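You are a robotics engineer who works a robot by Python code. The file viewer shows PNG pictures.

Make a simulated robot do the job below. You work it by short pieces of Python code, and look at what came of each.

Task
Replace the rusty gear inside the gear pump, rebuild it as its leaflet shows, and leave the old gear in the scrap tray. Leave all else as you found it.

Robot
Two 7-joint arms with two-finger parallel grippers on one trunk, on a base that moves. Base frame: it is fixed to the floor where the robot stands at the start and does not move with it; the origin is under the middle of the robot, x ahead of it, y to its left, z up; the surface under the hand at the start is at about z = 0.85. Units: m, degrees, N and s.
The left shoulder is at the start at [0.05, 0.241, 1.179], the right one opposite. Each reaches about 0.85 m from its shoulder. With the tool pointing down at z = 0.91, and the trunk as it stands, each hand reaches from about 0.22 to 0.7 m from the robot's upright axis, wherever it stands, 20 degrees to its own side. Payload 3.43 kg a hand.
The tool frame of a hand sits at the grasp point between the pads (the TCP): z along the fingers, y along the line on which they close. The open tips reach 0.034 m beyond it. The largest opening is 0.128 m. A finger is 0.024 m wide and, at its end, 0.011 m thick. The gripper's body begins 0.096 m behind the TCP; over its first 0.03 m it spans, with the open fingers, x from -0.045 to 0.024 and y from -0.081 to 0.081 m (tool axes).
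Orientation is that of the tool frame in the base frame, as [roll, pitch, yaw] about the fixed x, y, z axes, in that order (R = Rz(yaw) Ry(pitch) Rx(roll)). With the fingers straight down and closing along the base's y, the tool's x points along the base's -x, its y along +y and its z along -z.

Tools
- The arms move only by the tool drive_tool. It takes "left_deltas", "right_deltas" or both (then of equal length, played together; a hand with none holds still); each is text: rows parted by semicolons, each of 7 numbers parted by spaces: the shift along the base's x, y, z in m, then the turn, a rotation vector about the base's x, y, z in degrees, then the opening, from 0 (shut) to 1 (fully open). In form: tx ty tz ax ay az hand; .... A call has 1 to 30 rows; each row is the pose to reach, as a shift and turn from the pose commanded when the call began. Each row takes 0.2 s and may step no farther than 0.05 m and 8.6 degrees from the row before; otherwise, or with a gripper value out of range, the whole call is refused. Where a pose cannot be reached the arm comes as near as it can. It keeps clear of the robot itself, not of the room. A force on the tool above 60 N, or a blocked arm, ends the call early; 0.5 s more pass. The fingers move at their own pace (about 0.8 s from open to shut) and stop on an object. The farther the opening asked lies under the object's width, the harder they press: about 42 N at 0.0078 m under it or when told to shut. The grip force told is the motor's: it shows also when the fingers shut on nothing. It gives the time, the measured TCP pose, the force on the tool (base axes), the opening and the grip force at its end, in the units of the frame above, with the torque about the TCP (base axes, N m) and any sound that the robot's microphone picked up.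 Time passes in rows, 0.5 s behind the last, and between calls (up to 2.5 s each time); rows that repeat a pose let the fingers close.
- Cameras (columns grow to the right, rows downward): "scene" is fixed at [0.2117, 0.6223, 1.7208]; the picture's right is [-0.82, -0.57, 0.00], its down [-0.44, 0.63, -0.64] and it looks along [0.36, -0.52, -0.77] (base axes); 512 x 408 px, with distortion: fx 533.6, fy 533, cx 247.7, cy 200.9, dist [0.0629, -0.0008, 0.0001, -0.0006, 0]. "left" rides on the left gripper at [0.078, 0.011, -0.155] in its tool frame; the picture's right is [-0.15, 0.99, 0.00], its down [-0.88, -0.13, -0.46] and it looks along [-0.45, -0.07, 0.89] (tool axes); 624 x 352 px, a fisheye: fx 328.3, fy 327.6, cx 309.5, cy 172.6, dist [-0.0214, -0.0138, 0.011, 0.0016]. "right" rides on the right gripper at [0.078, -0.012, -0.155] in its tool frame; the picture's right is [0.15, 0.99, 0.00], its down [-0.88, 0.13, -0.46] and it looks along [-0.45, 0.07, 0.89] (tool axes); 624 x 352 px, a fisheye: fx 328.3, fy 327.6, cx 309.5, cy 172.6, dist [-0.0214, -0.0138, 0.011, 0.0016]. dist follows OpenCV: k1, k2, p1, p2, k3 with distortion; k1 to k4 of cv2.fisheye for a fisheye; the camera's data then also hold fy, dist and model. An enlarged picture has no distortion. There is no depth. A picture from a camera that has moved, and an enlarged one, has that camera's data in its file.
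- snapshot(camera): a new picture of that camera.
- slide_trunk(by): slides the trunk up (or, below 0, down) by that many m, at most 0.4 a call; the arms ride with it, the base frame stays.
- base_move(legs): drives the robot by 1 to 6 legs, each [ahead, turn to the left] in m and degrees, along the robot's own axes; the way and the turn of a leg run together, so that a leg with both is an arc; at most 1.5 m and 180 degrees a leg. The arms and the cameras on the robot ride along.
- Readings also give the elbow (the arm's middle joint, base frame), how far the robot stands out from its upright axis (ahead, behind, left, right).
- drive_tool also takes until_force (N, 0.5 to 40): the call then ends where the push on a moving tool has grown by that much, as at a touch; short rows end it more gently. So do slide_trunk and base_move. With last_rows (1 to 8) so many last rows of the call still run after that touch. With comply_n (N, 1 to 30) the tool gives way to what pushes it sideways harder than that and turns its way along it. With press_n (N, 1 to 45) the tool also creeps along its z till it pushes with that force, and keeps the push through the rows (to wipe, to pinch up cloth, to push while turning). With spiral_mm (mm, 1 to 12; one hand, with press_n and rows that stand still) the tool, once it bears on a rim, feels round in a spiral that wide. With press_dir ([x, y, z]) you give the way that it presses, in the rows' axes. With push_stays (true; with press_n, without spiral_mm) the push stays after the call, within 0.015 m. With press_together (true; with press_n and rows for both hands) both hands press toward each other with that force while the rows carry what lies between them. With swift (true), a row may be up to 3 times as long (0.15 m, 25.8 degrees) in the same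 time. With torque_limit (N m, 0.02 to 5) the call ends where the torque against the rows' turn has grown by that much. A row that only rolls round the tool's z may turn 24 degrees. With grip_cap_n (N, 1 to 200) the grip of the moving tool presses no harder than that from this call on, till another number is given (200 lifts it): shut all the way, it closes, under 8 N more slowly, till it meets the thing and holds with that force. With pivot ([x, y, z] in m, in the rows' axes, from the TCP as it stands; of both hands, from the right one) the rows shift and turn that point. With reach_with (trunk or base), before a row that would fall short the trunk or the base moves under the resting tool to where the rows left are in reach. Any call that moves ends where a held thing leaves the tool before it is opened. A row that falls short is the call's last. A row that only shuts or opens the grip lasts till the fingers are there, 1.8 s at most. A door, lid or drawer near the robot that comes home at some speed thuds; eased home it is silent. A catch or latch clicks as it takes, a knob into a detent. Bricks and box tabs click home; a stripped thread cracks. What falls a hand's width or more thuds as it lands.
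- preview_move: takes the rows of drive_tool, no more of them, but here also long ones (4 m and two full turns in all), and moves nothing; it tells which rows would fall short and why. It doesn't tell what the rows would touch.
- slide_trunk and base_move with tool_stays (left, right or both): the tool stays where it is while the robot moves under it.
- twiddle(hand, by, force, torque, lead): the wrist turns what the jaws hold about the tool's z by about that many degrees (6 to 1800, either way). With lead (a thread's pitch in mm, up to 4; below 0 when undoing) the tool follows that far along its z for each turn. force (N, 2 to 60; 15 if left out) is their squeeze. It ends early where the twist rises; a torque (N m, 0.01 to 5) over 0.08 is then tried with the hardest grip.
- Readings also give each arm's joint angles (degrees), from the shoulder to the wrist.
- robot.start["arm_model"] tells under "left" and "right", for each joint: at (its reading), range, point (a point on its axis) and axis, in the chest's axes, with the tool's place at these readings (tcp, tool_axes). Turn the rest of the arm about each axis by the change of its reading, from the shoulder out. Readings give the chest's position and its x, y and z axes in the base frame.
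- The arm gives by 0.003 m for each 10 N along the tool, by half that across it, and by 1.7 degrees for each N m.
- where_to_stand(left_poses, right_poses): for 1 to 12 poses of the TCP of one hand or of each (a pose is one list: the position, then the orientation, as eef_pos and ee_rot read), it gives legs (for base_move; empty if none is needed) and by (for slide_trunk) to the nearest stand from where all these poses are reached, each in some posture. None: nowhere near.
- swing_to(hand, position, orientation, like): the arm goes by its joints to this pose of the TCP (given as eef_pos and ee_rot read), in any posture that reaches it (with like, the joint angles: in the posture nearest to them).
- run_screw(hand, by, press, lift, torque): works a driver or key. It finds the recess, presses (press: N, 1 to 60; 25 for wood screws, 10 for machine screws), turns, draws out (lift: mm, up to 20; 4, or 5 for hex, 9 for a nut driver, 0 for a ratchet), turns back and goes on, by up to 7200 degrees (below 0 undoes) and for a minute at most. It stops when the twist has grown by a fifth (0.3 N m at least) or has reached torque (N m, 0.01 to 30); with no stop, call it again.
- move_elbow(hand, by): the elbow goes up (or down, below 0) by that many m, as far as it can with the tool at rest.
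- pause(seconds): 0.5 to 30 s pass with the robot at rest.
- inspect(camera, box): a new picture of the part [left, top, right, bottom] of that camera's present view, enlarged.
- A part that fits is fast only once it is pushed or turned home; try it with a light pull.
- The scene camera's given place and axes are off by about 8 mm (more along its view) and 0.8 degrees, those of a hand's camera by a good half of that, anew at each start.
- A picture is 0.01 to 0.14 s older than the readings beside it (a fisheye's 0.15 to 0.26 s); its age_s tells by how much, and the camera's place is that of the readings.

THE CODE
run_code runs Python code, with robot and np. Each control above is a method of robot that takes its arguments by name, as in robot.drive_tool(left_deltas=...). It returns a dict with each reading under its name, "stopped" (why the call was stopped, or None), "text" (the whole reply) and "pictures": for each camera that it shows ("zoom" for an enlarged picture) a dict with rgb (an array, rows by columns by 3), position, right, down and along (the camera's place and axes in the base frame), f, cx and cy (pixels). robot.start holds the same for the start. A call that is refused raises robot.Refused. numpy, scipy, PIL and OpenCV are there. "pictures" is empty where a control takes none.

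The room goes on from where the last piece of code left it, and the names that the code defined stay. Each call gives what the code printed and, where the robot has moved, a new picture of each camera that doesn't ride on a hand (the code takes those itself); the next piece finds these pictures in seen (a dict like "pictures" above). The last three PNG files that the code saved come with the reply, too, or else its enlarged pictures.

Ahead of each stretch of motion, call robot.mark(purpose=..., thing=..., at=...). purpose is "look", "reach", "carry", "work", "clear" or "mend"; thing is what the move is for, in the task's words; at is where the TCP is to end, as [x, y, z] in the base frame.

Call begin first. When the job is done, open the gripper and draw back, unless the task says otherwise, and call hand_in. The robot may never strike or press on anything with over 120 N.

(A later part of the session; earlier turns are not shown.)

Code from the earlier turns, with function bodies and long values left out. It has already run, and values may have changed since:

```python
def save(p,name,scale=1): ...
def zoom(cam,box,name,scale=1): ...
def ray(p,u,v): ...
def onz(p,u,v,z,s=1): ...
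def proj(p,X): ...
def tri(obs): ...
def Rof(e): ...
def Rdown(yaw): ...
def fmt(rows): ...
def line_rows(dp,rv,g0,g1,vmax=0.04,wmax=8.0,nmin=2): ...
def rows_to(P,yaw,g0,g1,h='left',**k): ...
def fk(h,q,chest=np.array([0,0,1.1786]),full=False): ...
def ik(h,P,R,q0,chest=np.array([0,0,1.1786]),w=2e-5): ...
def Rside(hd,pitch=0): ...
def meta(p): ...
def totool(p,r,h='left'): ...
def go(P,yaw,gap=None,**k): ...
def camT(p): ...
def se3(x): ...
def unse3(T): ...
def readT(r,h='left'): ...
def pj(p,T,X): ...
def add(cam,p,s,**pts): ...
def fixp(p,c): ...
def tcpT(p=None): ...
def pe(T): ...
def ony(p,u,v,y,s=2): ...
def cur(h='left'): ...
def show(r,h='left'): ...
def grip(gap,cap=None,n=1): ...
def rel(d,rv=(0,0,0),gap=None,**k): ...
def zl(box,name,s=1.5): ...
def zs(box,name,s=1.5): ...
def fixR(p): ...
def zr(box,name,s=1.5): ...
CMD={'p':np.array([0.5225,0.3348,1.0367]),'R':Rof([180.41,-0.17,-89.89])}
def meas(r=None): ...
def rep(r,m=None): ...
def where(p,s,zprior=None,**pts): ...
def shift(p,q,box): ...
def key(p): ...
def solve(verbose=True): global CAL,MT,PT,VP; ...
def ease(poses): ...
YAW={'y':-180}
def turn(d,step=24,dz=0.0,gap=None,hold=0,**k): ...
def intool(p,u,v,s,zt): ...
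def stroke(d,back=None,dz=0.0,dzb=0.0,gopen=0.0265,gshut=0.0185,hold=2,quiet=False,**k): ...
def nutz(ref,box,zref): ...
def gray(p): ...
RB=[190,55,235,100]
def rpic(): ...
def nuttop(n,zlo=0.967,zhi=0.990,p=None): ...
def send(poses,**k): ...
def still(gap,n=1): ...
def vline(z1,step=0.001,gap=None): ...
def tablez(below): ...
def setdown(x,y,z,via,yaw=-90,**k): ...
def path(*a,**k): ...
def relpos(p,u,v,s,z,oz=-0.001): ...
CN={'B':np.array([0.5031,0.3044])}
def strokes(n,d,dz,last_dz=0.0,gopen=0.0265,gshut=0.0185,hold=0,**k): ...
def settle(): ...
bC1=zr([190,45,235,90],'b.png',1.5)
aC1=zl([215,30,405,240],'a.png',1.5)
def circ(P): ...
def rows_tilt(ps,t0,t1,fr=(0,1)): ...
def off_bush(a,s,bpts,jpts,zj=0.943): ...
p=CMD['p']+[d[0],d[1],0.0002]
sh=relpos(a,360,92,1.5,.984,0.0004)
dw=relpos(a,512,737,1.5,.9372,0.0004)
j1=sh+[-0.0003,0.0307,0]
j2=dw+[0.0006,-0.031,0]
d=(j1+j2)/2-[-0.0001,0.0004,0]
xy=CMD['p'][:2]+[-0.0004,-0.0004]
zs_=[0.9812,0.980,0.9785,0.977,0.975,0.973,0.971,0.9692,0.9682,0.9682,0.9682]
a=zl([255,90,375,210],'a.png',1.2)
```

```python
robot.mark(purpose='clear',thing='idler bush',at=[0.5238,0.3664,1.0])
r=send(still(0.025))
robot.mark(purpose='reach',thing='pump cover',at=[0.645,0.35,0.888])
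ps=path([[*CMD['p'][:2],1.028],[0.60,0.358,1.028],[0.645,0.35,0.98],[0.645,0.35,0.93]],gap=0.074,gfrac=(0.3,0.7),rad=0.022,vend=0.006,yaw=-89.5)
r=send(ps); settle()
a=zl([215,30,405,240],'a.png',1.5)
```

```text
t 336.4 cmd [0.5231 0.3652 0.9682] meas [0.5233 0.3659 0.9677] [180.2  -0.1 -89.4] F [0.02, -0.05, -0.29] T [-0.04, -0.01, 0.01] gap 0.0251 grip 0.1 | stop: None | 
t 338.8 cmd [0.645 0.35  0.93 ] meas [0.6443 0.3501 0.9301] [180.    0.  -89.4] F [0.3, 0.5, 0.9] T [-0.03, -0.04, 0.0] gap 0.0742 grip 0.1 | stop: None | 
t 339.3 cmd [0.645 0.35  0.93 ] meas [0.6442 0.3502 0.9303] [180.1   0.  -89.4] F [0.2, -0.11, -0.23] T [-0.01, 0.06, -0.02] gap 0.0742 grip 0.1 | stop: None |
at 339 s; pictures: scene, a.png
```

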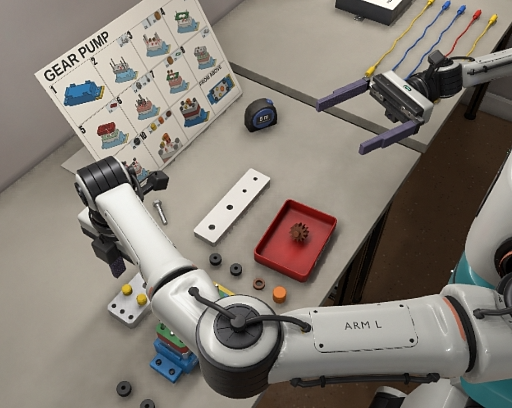

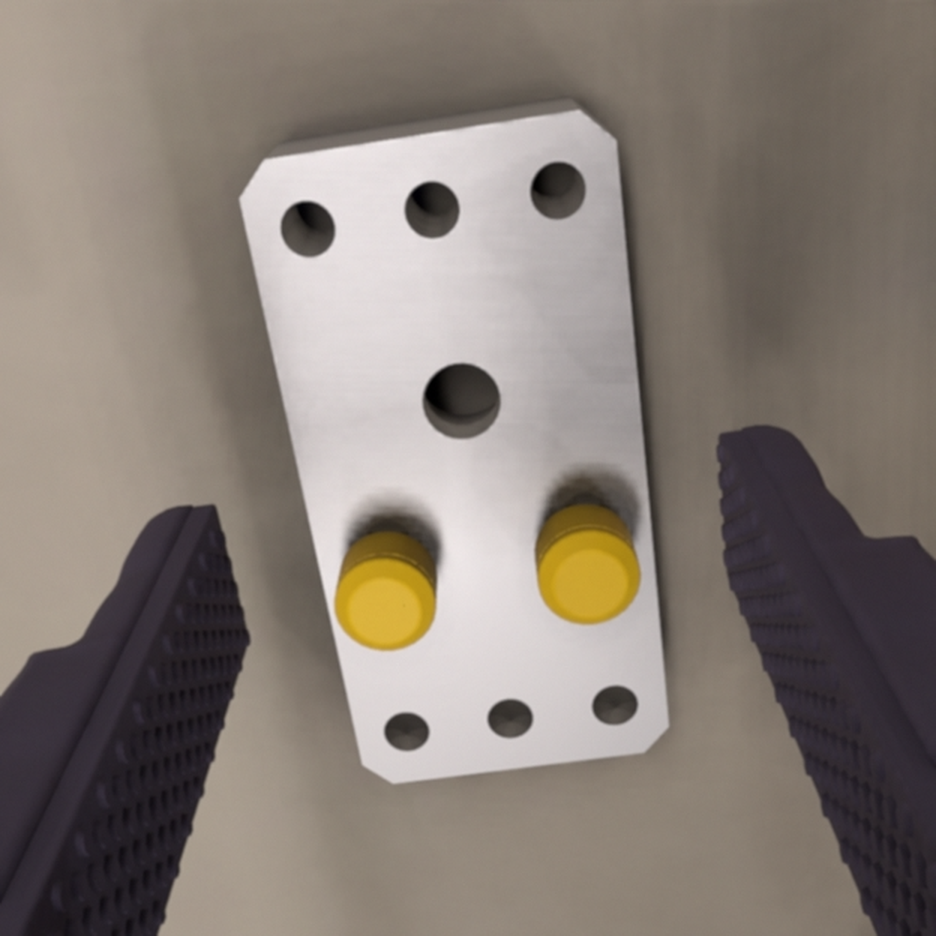

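```python
H0=np.array([intool(aC1,*uv,1.5,0.0166) for uv in [(272,287),(424,263),(577,240),(460,489),(397,865),(518,850),(641,835)]])
H1=np.array([intool(a,*uv,1.5,0.9302-0.872) for uv in [(308,229),(432,209),(558,190),(461,400),(406,731),(510,718),(615,705)]])
print(H0[:,:2].T*1e3);print(H1[:,:2].T*1e3)
d=Rdown(YAW['y']).apply([*(H1-H0).mean(0)[:2],0]); print(d); assert np.linalg.norm(d)<0.003
p=CMD['p']+d; p[2]=0.8883
r=send(path([p],vend=0.006,acc=0.007))
r=send(still(0.0,1))
robot.mark(purpose='carry',thing='pump cover',at=[0.5237,0.351,0.9705])
ps=path([[p[0],p[1],1.04],[0.5232,0.35,1.04],[0.5232,0.35,1.0305]],rad=0.025,vend=0.004,acc=0.008,vmax=0.03)
r=send(ps); settle()
b=zr([190,45,235,90],'b.png',1.5); a=zl([215,30,405,240],'a.png',1.5)
print('left: cover',shift(aC1,a,(150,130,420,220)),shift(aC1,a,(240,540,450,600)),'stand',shift(aC1,a,(180,15,410,60)),'gasket',shift(aC1,a,(340,45,395,78)))
print('right: cover near',shift(bC1,b,(255,215,320,260)),shift(bC1,b,(490,235,540,270)),'stud',shift(bC1,b,(280,340,325,400)),'far stud',shift(bC1,b,(222,265,262,320)))
```

```text
[[ 45.9124  46.0142  45.9744  15.289  -46.1269 -46.0806 -46.0815]
 [-19.6495   0.0033  19.454   -0.031  -19.4422  -0.022   19.4684]]
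[[ 45.4751  45.5874  45.5074  14.9543 -46.4589 -46.5424 -46.6524]
 [-19.4231   0.0828  19.6202  -0.0106 -19.6502  -0.0661  19.5013]]
[-0.      0.0004  0.    ]
t 340.7 cmd [0.645  0.3504 0.8883] meas [0.6447 0.3507 0.8879] [180.    0.  -89.4] F [0.6, -0.1, 0.9] T [-0.01, -0.01, 0.0] gap 0.0742 grip 0.1 | stop: None | 
t 342.0 cmd [0.645  0.3504 0.8883] meas [0.6446 0.3508 0.8879] [180.    0.  -89.4] F [0.15, -0.14, 0.23] T [0.0, 0.08, 0.02] gap 0.0578 grip 42.3 | stop: None | 
t 345.0 cmd [0.5232 0.35   1.0305] meas [0.5239 0.3518 1.0299] [180.    0.  -89.4] F [0.0, -0.5, -3.9] T [-0.02, 0.01, 0.01] gap 0.0578 grip 41.9 | stop: None | 
t 345.5 cmd [0.5232 0.35   1.0305] meas [0.524  0.3516 1.03  ] [180.    0.  -89.4] F [0.16, 0.15, -3.77] T [0.04, 0.02, 0.01] gap 0.0578 grip 41.9 | stop: None | 
left: cover [-0.53 -4.24  1.  ] [-0.82 -2.57  1.  ] stand [-0.18 -6.1   1.  ] gasket [ 0.26 -6.14  0.97]
right: cover near [ 0.12 -0.46  1.  ] [-0.68 -0.42  0.99] stud [0.14 0.13 0.99] far stud [0.19 0.12 0.99]
at 345 s; pictures: scene, b.png, a.png
```

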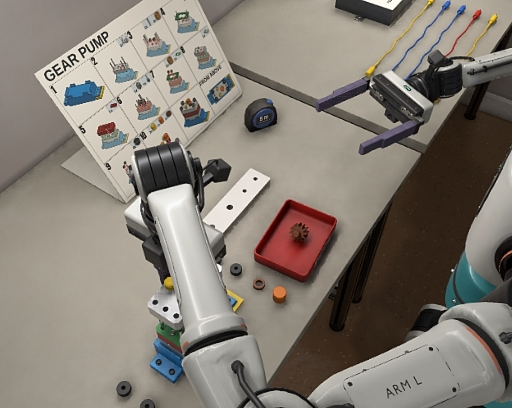

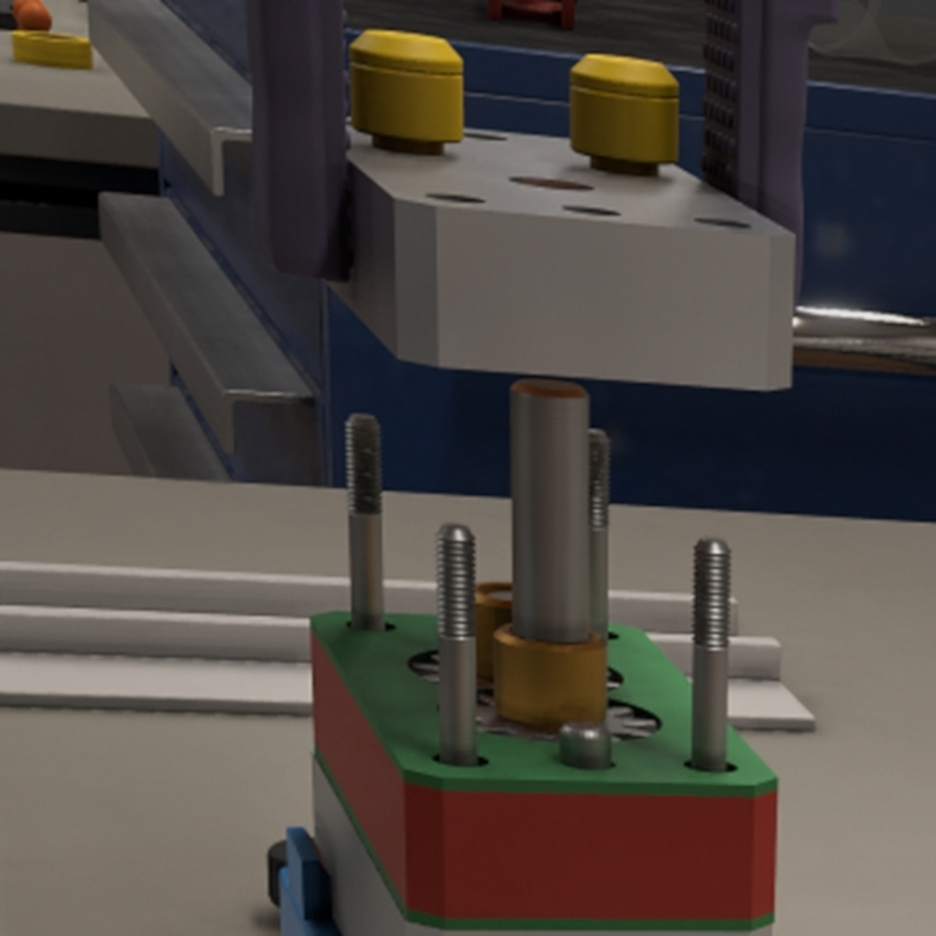

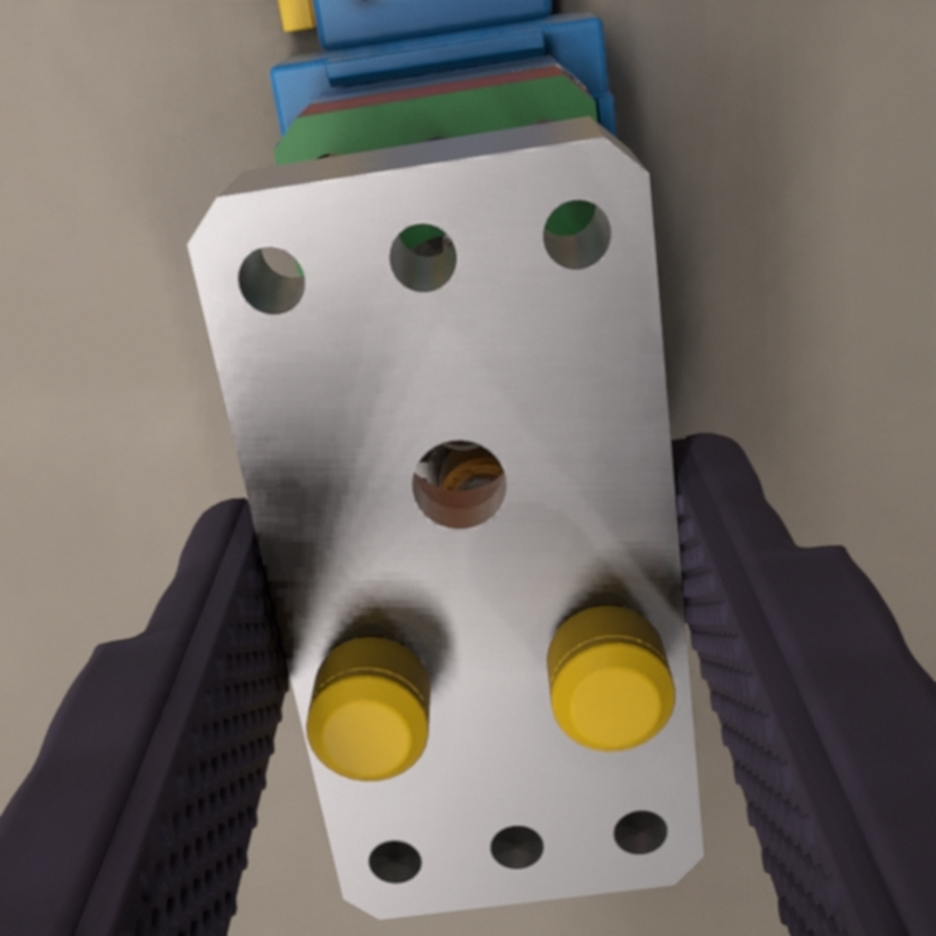

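```python
r=send(path([[0.5232,0.3494,1.0105]],vend=0.002,acc=0.002,vmax=0.005),until_force=4); settle()
a=zl([245,45,375,175],'a.png',2); b=zr([190,45,235,90],'b.png',1.5)
```

```text
t 347.1 cmd [0.5232 0.3494 1.0105] meas [0.524  0.3503 1.0112] [180.1   0.  -89.4] F [-0.2, -0.1, -4.0] T [-0.03, -0.02, -0.03] gap 0.0578 grip 41.8 | stop: None | 
t 347.6 cmd [0.5232 0.3494 1.0105] meas [0.5239 0.3502 1.0112] [180.    0.  -89.4] F [0.16, -0.04, -3.72] T [0.0, -0.02, 0.01] gap 0.0578 grip 42.1 | stop: None |
at 348 s; pictures: scene, a.png, b.png
```

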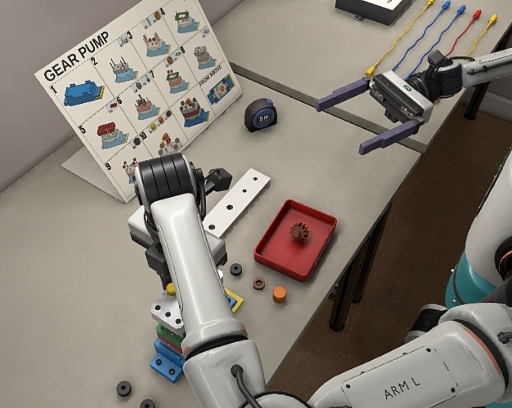

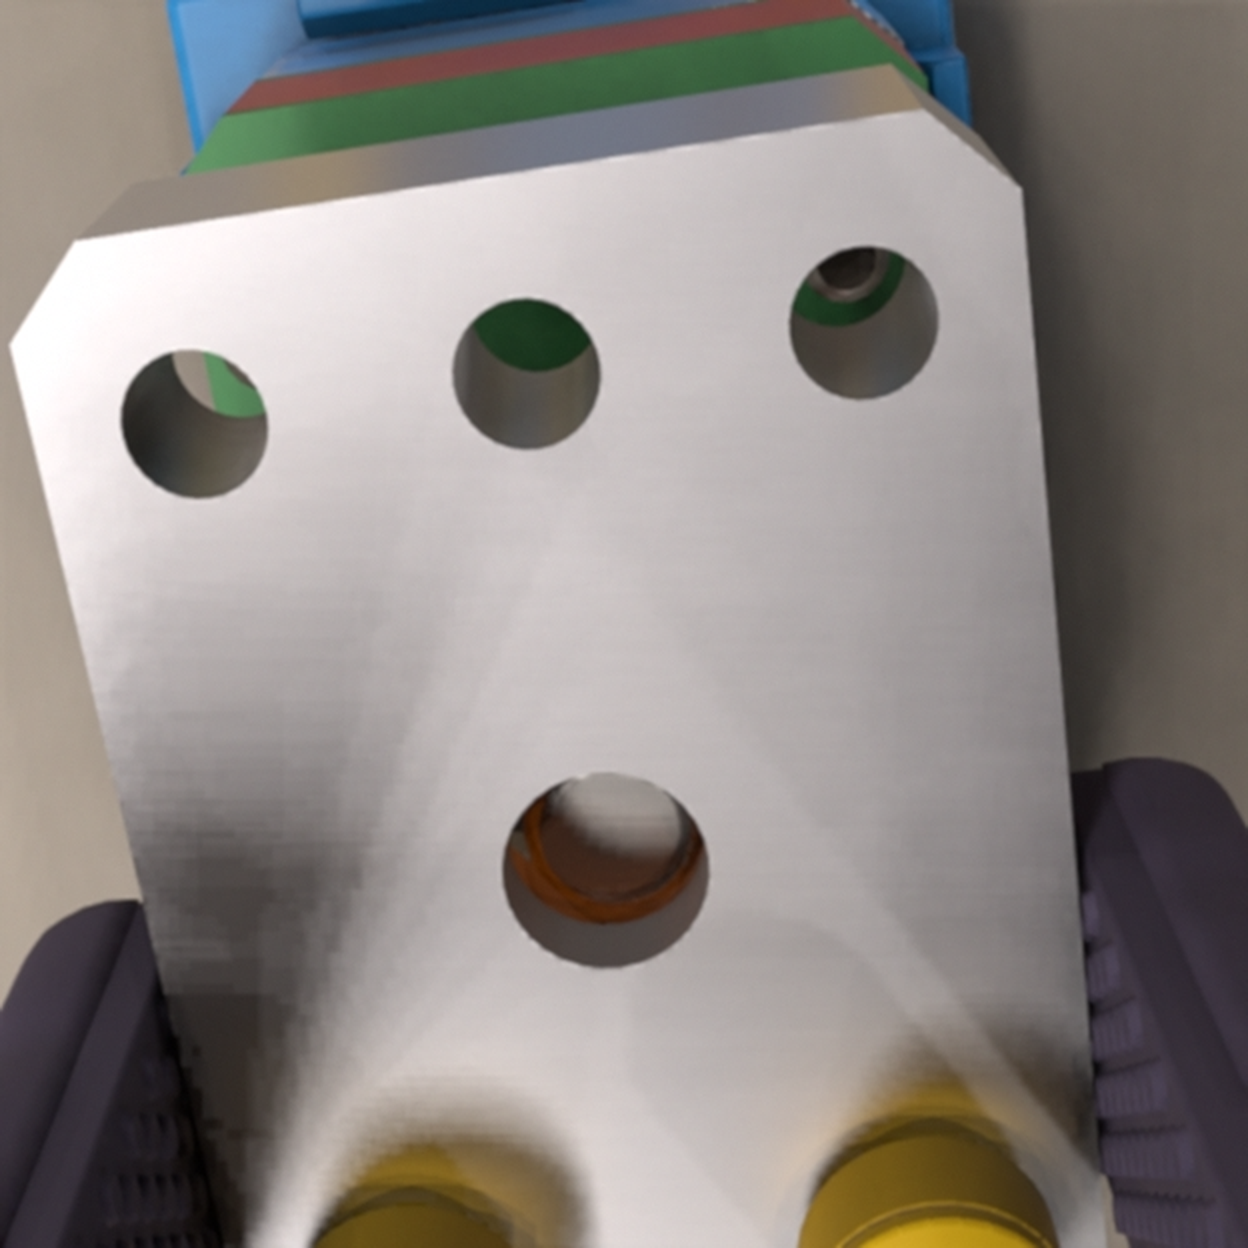

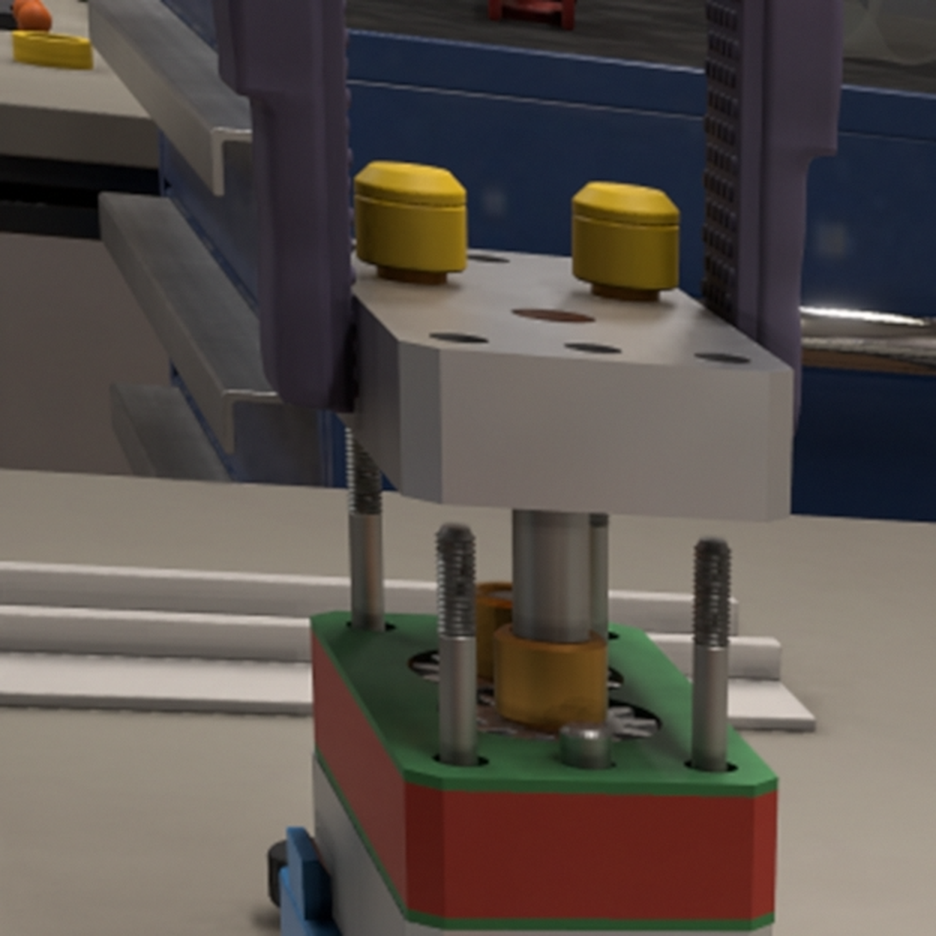

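```python
ct=ony(b,553,315,.336,1.5)[2]; oz=ct+0.0166-CMD['p'][2]; print('cover top',ct,oz)
print('shaft hole',relpos(a,606,870,2,ct,oz),'shaft',circ([relpos(a,*uv,2,.984,oz) for uv in [(543,822),(556,868),(585,892),(617,900),(655,890),(684,860),(693,822)]])[:2])
print('B hole',relpos(a,864,322,2,ct,oz),'stud B',relpos(a,846,263,2,.9678,oz))
print('cover corners',relpos(a,922,110,2,ct,oz),relpos(a,75,240,2,ct,oz),'gasket corners',relpos(a,851,17,2,.932,oz),relpos(a,226,114,2,.932,oz))
print('right: hole x',ony(b,458,338,.305,1.5)[0],ony(b,723,357,.305,1.5)[0],ony(b,553,315,.336,1.5)[0],'studs',ony(b,455,530,.305,1.5)[0],ony(b,712,545,.305,1.5)[0],'shaft',ony(b,551,520,.336,1.5)[0])
```

```text
cover top 0.9947137073826431 0.0008137073826430807
shaft hole [ 0.0001 -0.0159  0.    ] shaft (array([-0.0005, -0.0146]), np.float64(0.004945657846286207))
B hole [-0.0192 -0.0468  0.    ] stud B [-0.0199 -0.0455  0.    ]
cover corners [-0.0235 -0.0577  0.    ] [ 0.0245 -0.0575 -0.    ] gasket corners [-0.024  -0.0567  0.    ] [ 0.0235 -0.0565 -0.    ]
right: hole x 0.5051726621360352 0.5445285142677334 0.524725139799732 studs 0.504384106787563 0.5434161239167965 shaft 0.5243939343511314
at 348 s; pictures: none, as the robot has not moved
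```

```python
xy=CMD['p'][:2]+[-0.0006,0.0011]
zs_=[1.010,1.009,1.0075,1.006,1.0045,1.003,1.0005,0.997,0.993,0.989,0.9865,0.986,0.986,0.986]
r=send([(np.array([*xy,z]),YAW['y'],0) for z in zs_],until_force=5)
a=zl([215,30,405,240],'a.png',2); b=zr(RB,'b.png',1.5)
```

```text
t 350.6 cmd [0.5226 0.3505 0.986 ] meas [0.5233 0.352  0.9863] [180.    0.  -89.4] F [0.08, 0.04, -3.54] T [0.01, 0.01, 0.01] gap 0.0578 grip 42.4 | stop: None |
at 351 s; pictures: scene, a.png, b.png
```

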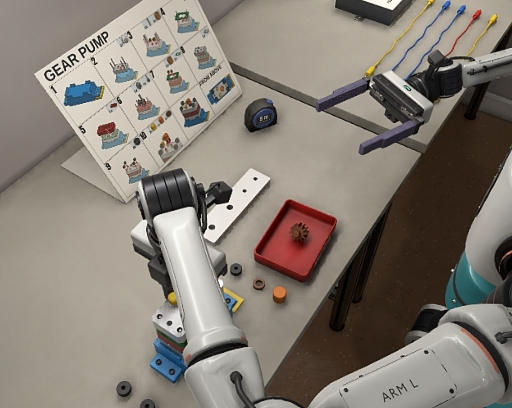

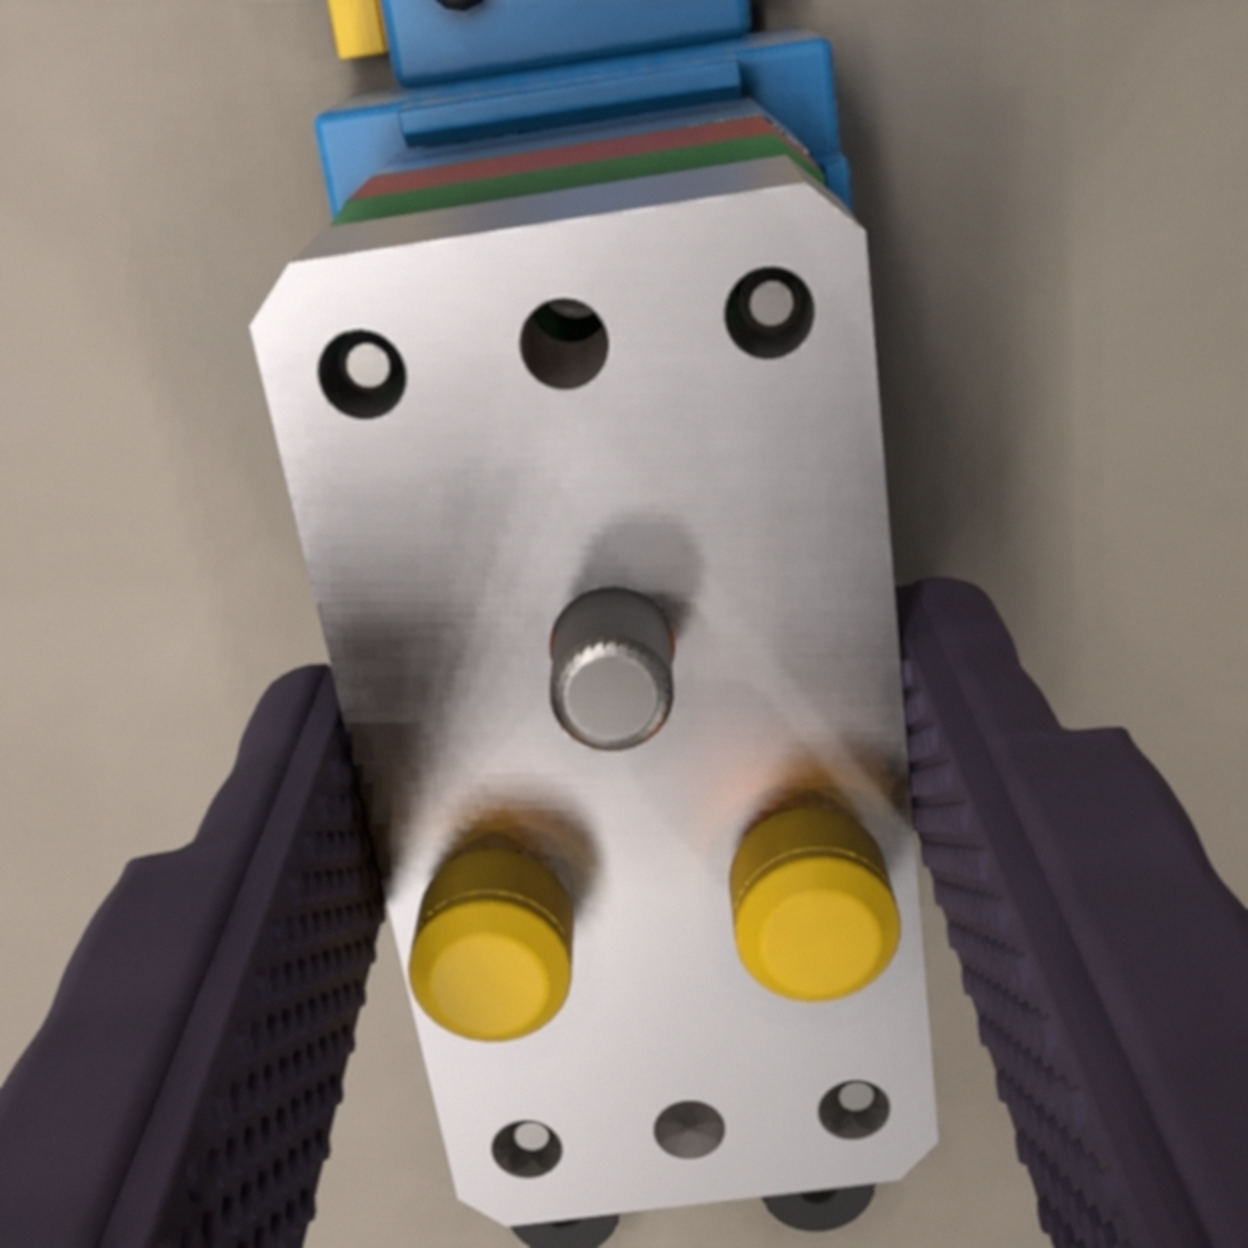

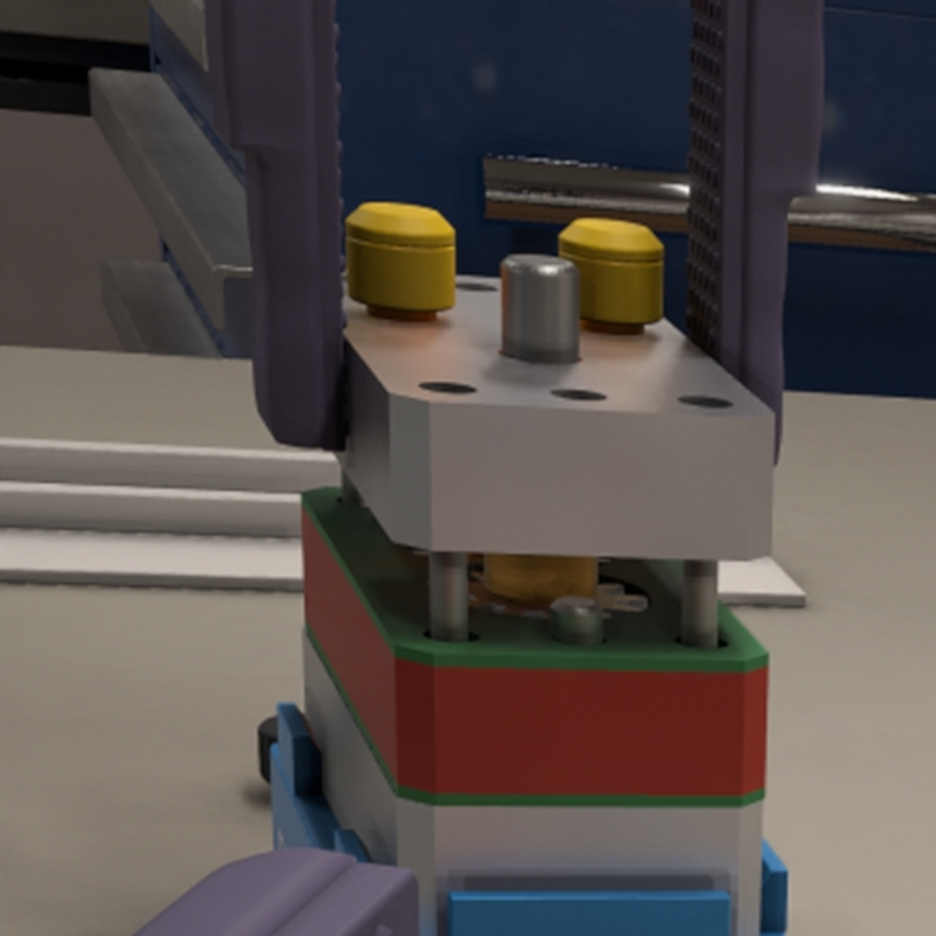

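```python
xy=CMD['p'][:2]+[-0.0001,-0.0003]
zs_=[0.9848,0.9835,0.982,0.9805,0.9785,0.9768,0.9752,0.9738,0.9722,0.9708,0.9697,0.969,0.969,0.969]
r=send([(np.array([*xy,z]),YAW['y'],0) for z in zs_],until_force=10)
b=zr(RB,'b.png',1.5)
```

```text
t 353.6 cmd [0.5225 0.3502 0.969 ] meas [0.5231 0.3505 0.97  ] [180.    0.  -89.4] F [-0.94, -0.22, -0.7] T [-0.02, 0.08, 0.03] gap 0.0578 grip 41.8 | stop: None |
at 354 s; pictures: scene, b.png
```

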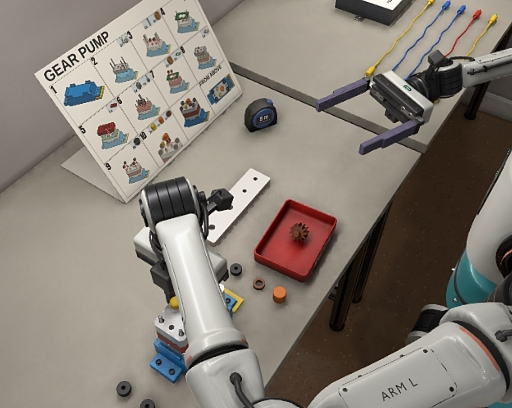

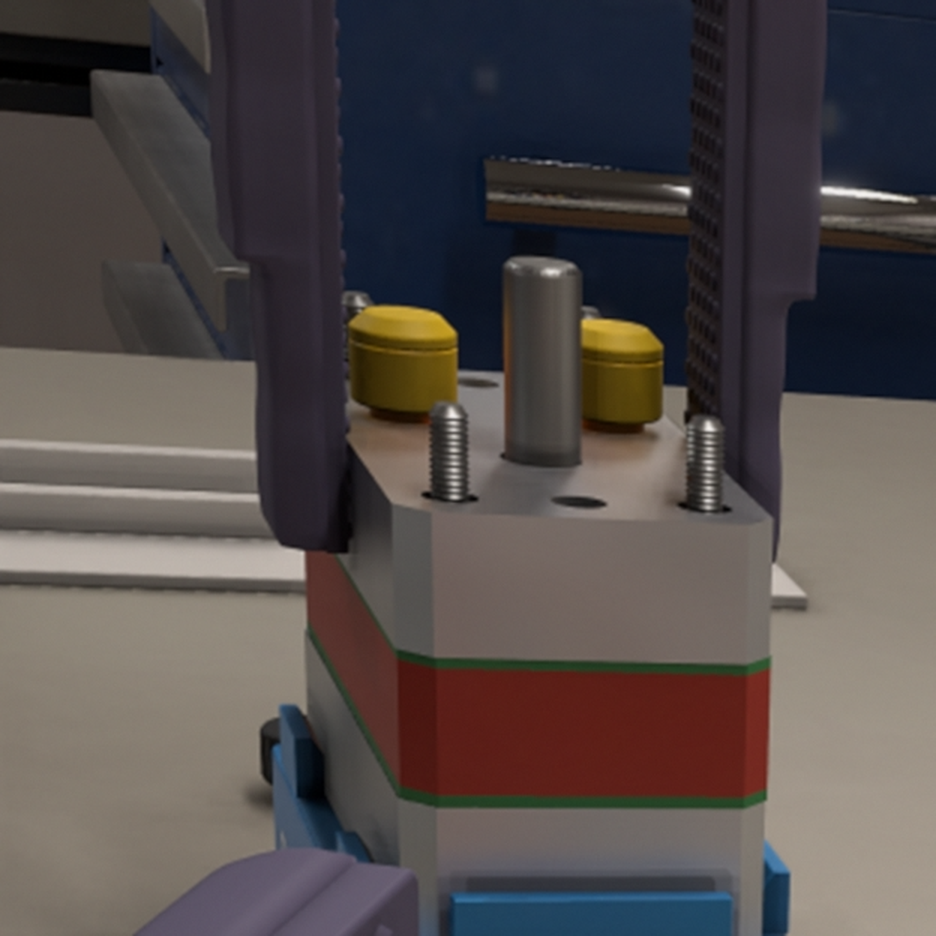

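```python
robot.mark(purpose='clear',thing='pump cover',at=[0.5237,0.351,1.02])
r=send(still(0.070))
robot.mark(purpose='reach',thing='thumb nut',at=[0.505,0.49,0.889])
ps=path([[*CMD['p'][:2],1.025],[0.512,0.445,1.025],[0.505,0.49,0.98],[0.505,0.49,0.911]],gap=0.030,gfrac=(0.35,0.7),rad=0.022,vend=0.006,yaw=-89.5)
r=send(ps); settle()
a=zl([255,85,375,205],'a.png',1.2); b=zr(RB,'b.png',1.2)
```

```text
t 354.7 cmd [0.5225 0.3502 0.969 ] meas [0.5225 0.3499 0.9689] [180.    0.  -89.4] F [-0.31, 0.13, 0.39] T [0.02, -0.02, 0.01] gap 0.0699 grip 0.0 | stop: None | 
t 357.7 cmd [0.505 0.49  0.911] meas [0.5061 0.4905 0.9102] [180.    0.2 -89.6] F [-0.5, -0.3, -0.1] T [0.0, -0.03, 0.0] gap 0.0299 grip 0.1 | stop: None | 
t 358.2 cmd [0.505 0.49  0.911] meas [0.5061 0.4905 0.9104] [180.    0.2 -89.6] F [-0.18, 0.45, 0.07] T [-0.01, 0.03, -0.01] gap 0.0299 grip 0.0 | stop: None |
at 358 s; pictures: scene, a.png, b.png
```

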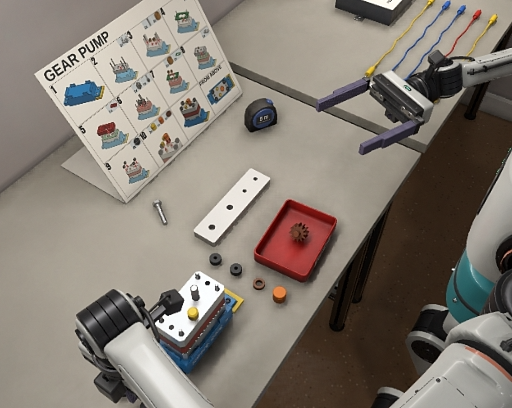

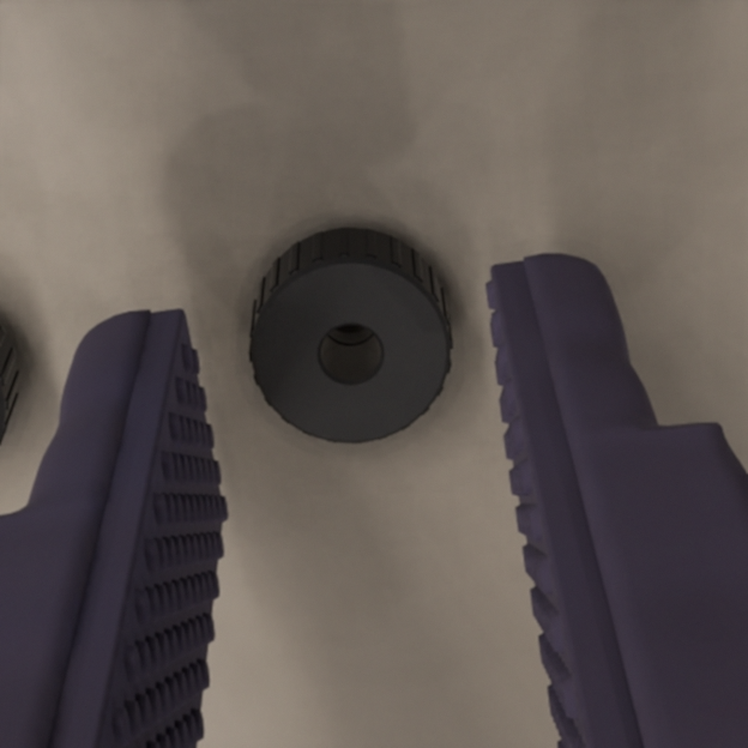

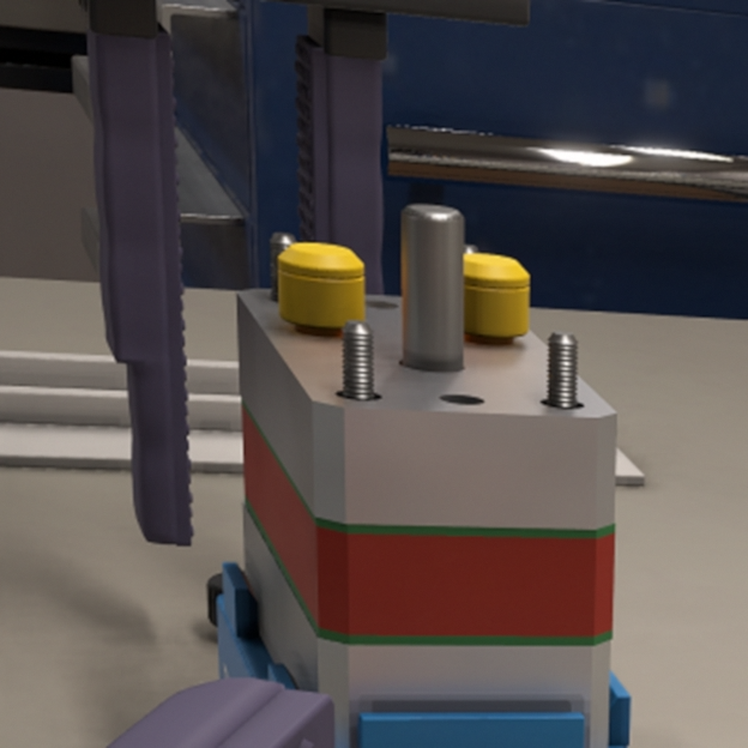

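```python
def pick_nut(a,uv,s):
    d=relpos(a,*uv,s,0.865,-0.0004); print('nut rel',d); assert np.linalg.norm(d)<0.004
    p=CMD['p']+d; p[2]=0.8893
    send(path([p],vend=0.005,acc=0.005)); send(still(0.016,1)); return p
p=pick_nut(a,(351,353),1.2)
robot.mark(purpose='carry',thing='thumb nut',at=[0.5043,0.3969,0.997])
xy=CN['D']+[0.0006,0.0002]
ps=path([[p[0],p[1],0.98],[0.504,0.44,1.028],[*xy,1.028],[*xy,1.0105]],yaw=-39.7,yfrac=(0.12,0.9),rad=0.02,vend=0.004,acc=0.009)
r=send(ps); settle()
a=zl([225,55,395,225],'a.png',2); b=zr(RB,'b.png',1.5)
```

```text
nut rel [ 0.0002  0.0002 -0.    ]
t 359.5 cmd [0.5052 0.4902 0.8893] meas [0.5051 0.4911 0.89  ] [180.    0.2 -89.6] F [-0.1, 0.6, 0.2] T [0.0, 0.02, -0.04] gap 0.0299 grip 0.0 | stop: None | 
t 360.4 cmd [0.5052 0.4902 0.8893] meas [0.5052 0.4911 0.8899] [180.    0.2 -89.6] F [-0.22, 0.2, 0.14] T [-0.02, -0.05, 0.01] gap 0.0199 grip 21.1 | stop: None | 
t 363.1 cmd [0.503  0.3962 1.0105] meas [0.5031 0.3961 1.0107] [179.8  -0.1 -39.8] F [0.6, 0.6, 0.2] T [0.0, 0.01, 0.0] gap 0.0199 grip 20.7 | stop: None | 
t 363.6 cmd [0.503  0.3962 1.0105] meas [0.5033 0.3961 1.0109] [179.8  -0.1 -39.8] F [0.05, 0.17, 0.24] T [0.01, -0.02, -0.04] gap 0.0199 grip 20.5 | stop: None |
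at 364 s; pictures: scene, a.png, b.png
```

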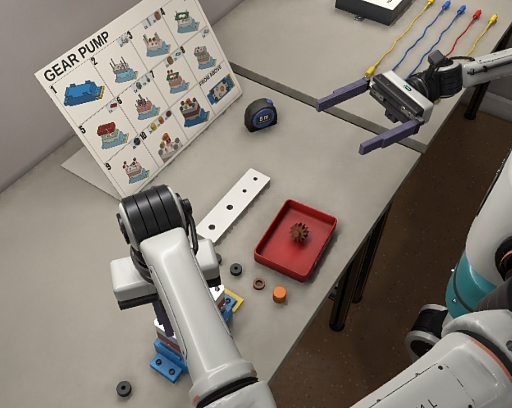

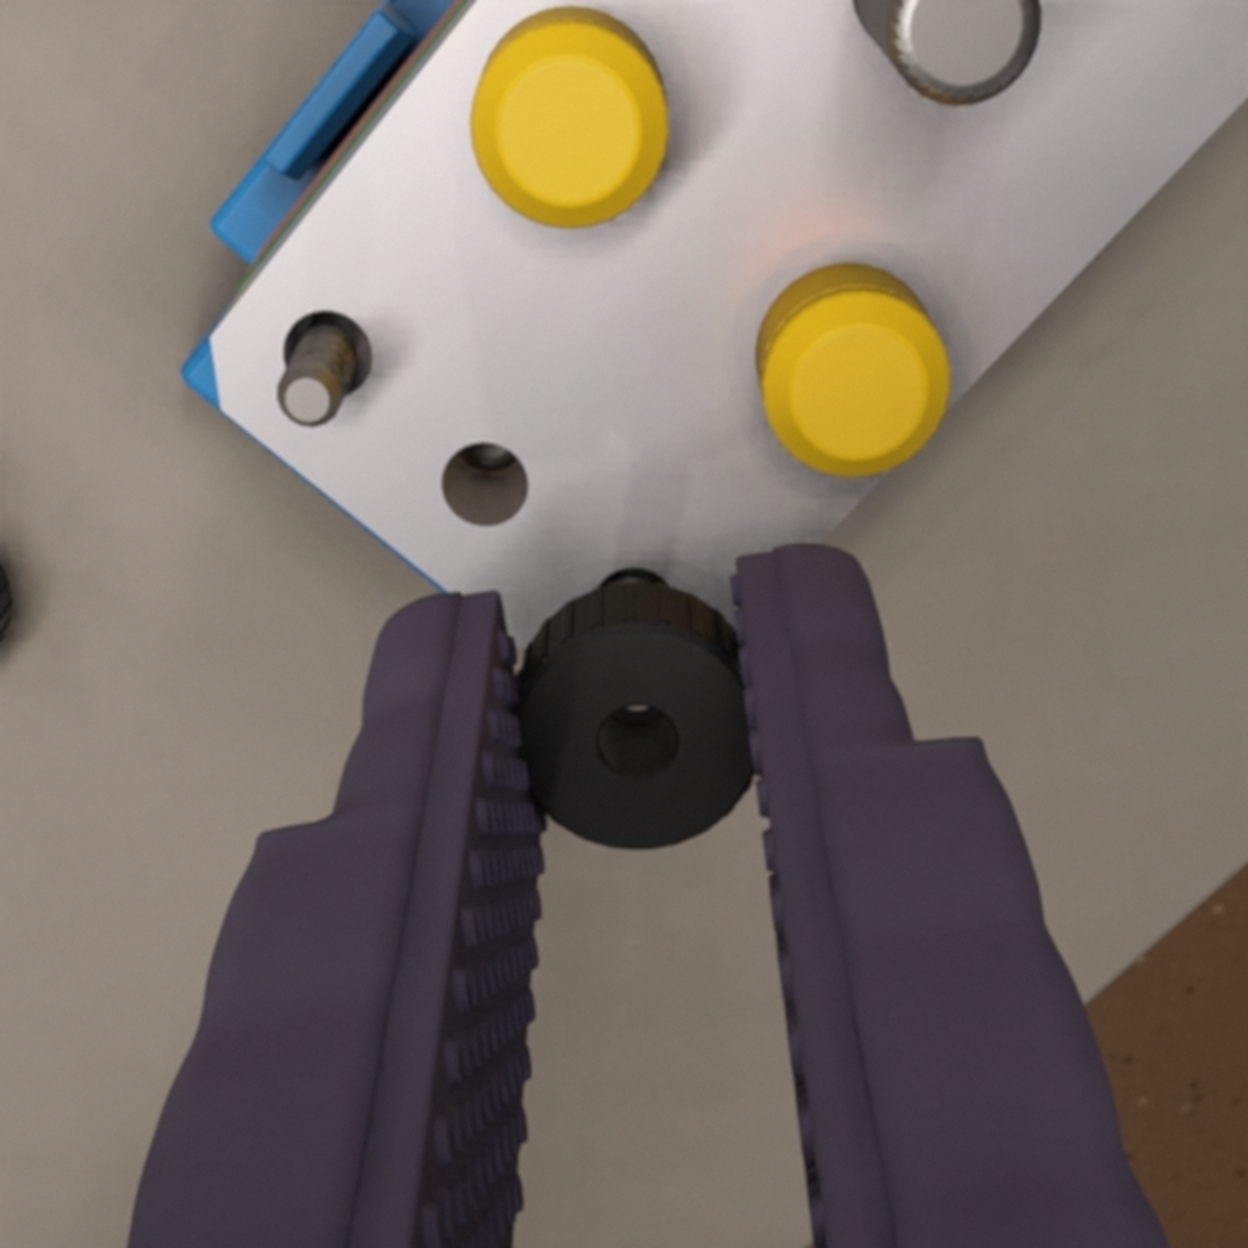

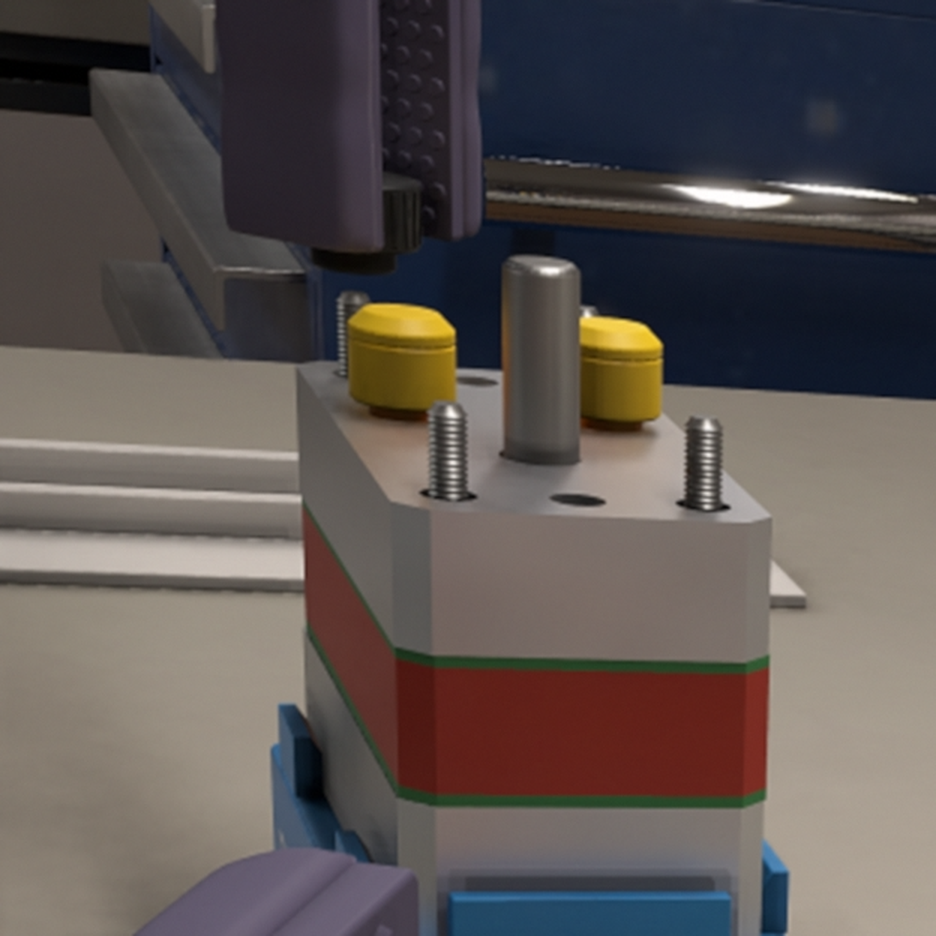

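```python
def locate(a,s,target,oz,**pts):
    Q=np.array([relpos(a,*uv,s,PT[k][2],oz)[:2] for k,uv in pts.items()]); P=np.array([PT[k][:2] for k in pts])
    p0,q0_=P.mean(0),Q.mean(0); zc=((Q-q0_)@[1,1j]*np.conj((P-p0)@[1,1j])).sum()/np.sum((P-p0)**2)
    rot=zc/abs(zc); f=lambda X:(lambda w:np.array([w.real,w.imag]))(rot*((X-p0)@[1,1j]))+q0_
    print('scale',round(abs(zc),4),'yaw',round(np.degrees(np.angle(zc)),2),'res mm',np.round([1e3*(f(x)-y) for x,y in zip(P,Q)],2).tolist())
    return f(PT[target][:2])
bot=ony(b,355,275,.390,1.5)[2]; oz=bot+0.039-CMD['p'][2]; print('hub',bot,oz,'x hub/stud',ony(b,354.5,262,.397,1.5)[0],ony(b,353,300,.397,1.5)[0])
st=locate(a,2,'D',0.0,C=(307,399),y1=(858,392),y2=(568,130),d2=(485,484),sh=(965,27))
nu=relpos(a,638,741,2,bot+0.015,0.0)[:2]; print('stud',st,'nut',nu,st-nu)
```

```text
hub 0.9710478288446802 -0.0004521711553198138 x hub/stud 0.5041710325156042 0.5037713729442074
scale 1.0008 yaw 0.85 res mm [[0.09, -0.27], [-0.06, -0.25], [-0.21, 0.12], [0.05, 0.29], [0.13, 0.11]]
stud [-0.      0.0002] nut [-0.0004  0.0003] [ 0.0003 -0.0001]
at 364 s; pictures: none, as the robot has not moved
```

```python
def slip_on(xy,zend,g=0.016):
    zs_=[1.0085,1.007,1.0055,1.004,1.002,1.000,0.9985,zend+0.0005,zend,zend,zend]
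    return send([(np.array([*xy,z]),YAW['y'],g) for z in zs_],until_force=6)
r=slip_on(CMD['p'][:2].copy(),0.9968)
b=zr(RB,'b.png',1.5); a=zl([265,115,365,215],'a.png',1.2)
```

```text
t 366.0 cmd [0.503  0.3962 0.9968] meas [0.5036 0.3968 0.997 ] [179.8  -0.1 -39.8] F [0.12, 0.26, 0.3] T [0.01, -0.01, 0.04] gap 0.0199 grip 21.3 | stop: None |
at 366 s; pictures: scene, b.png, a.png
```

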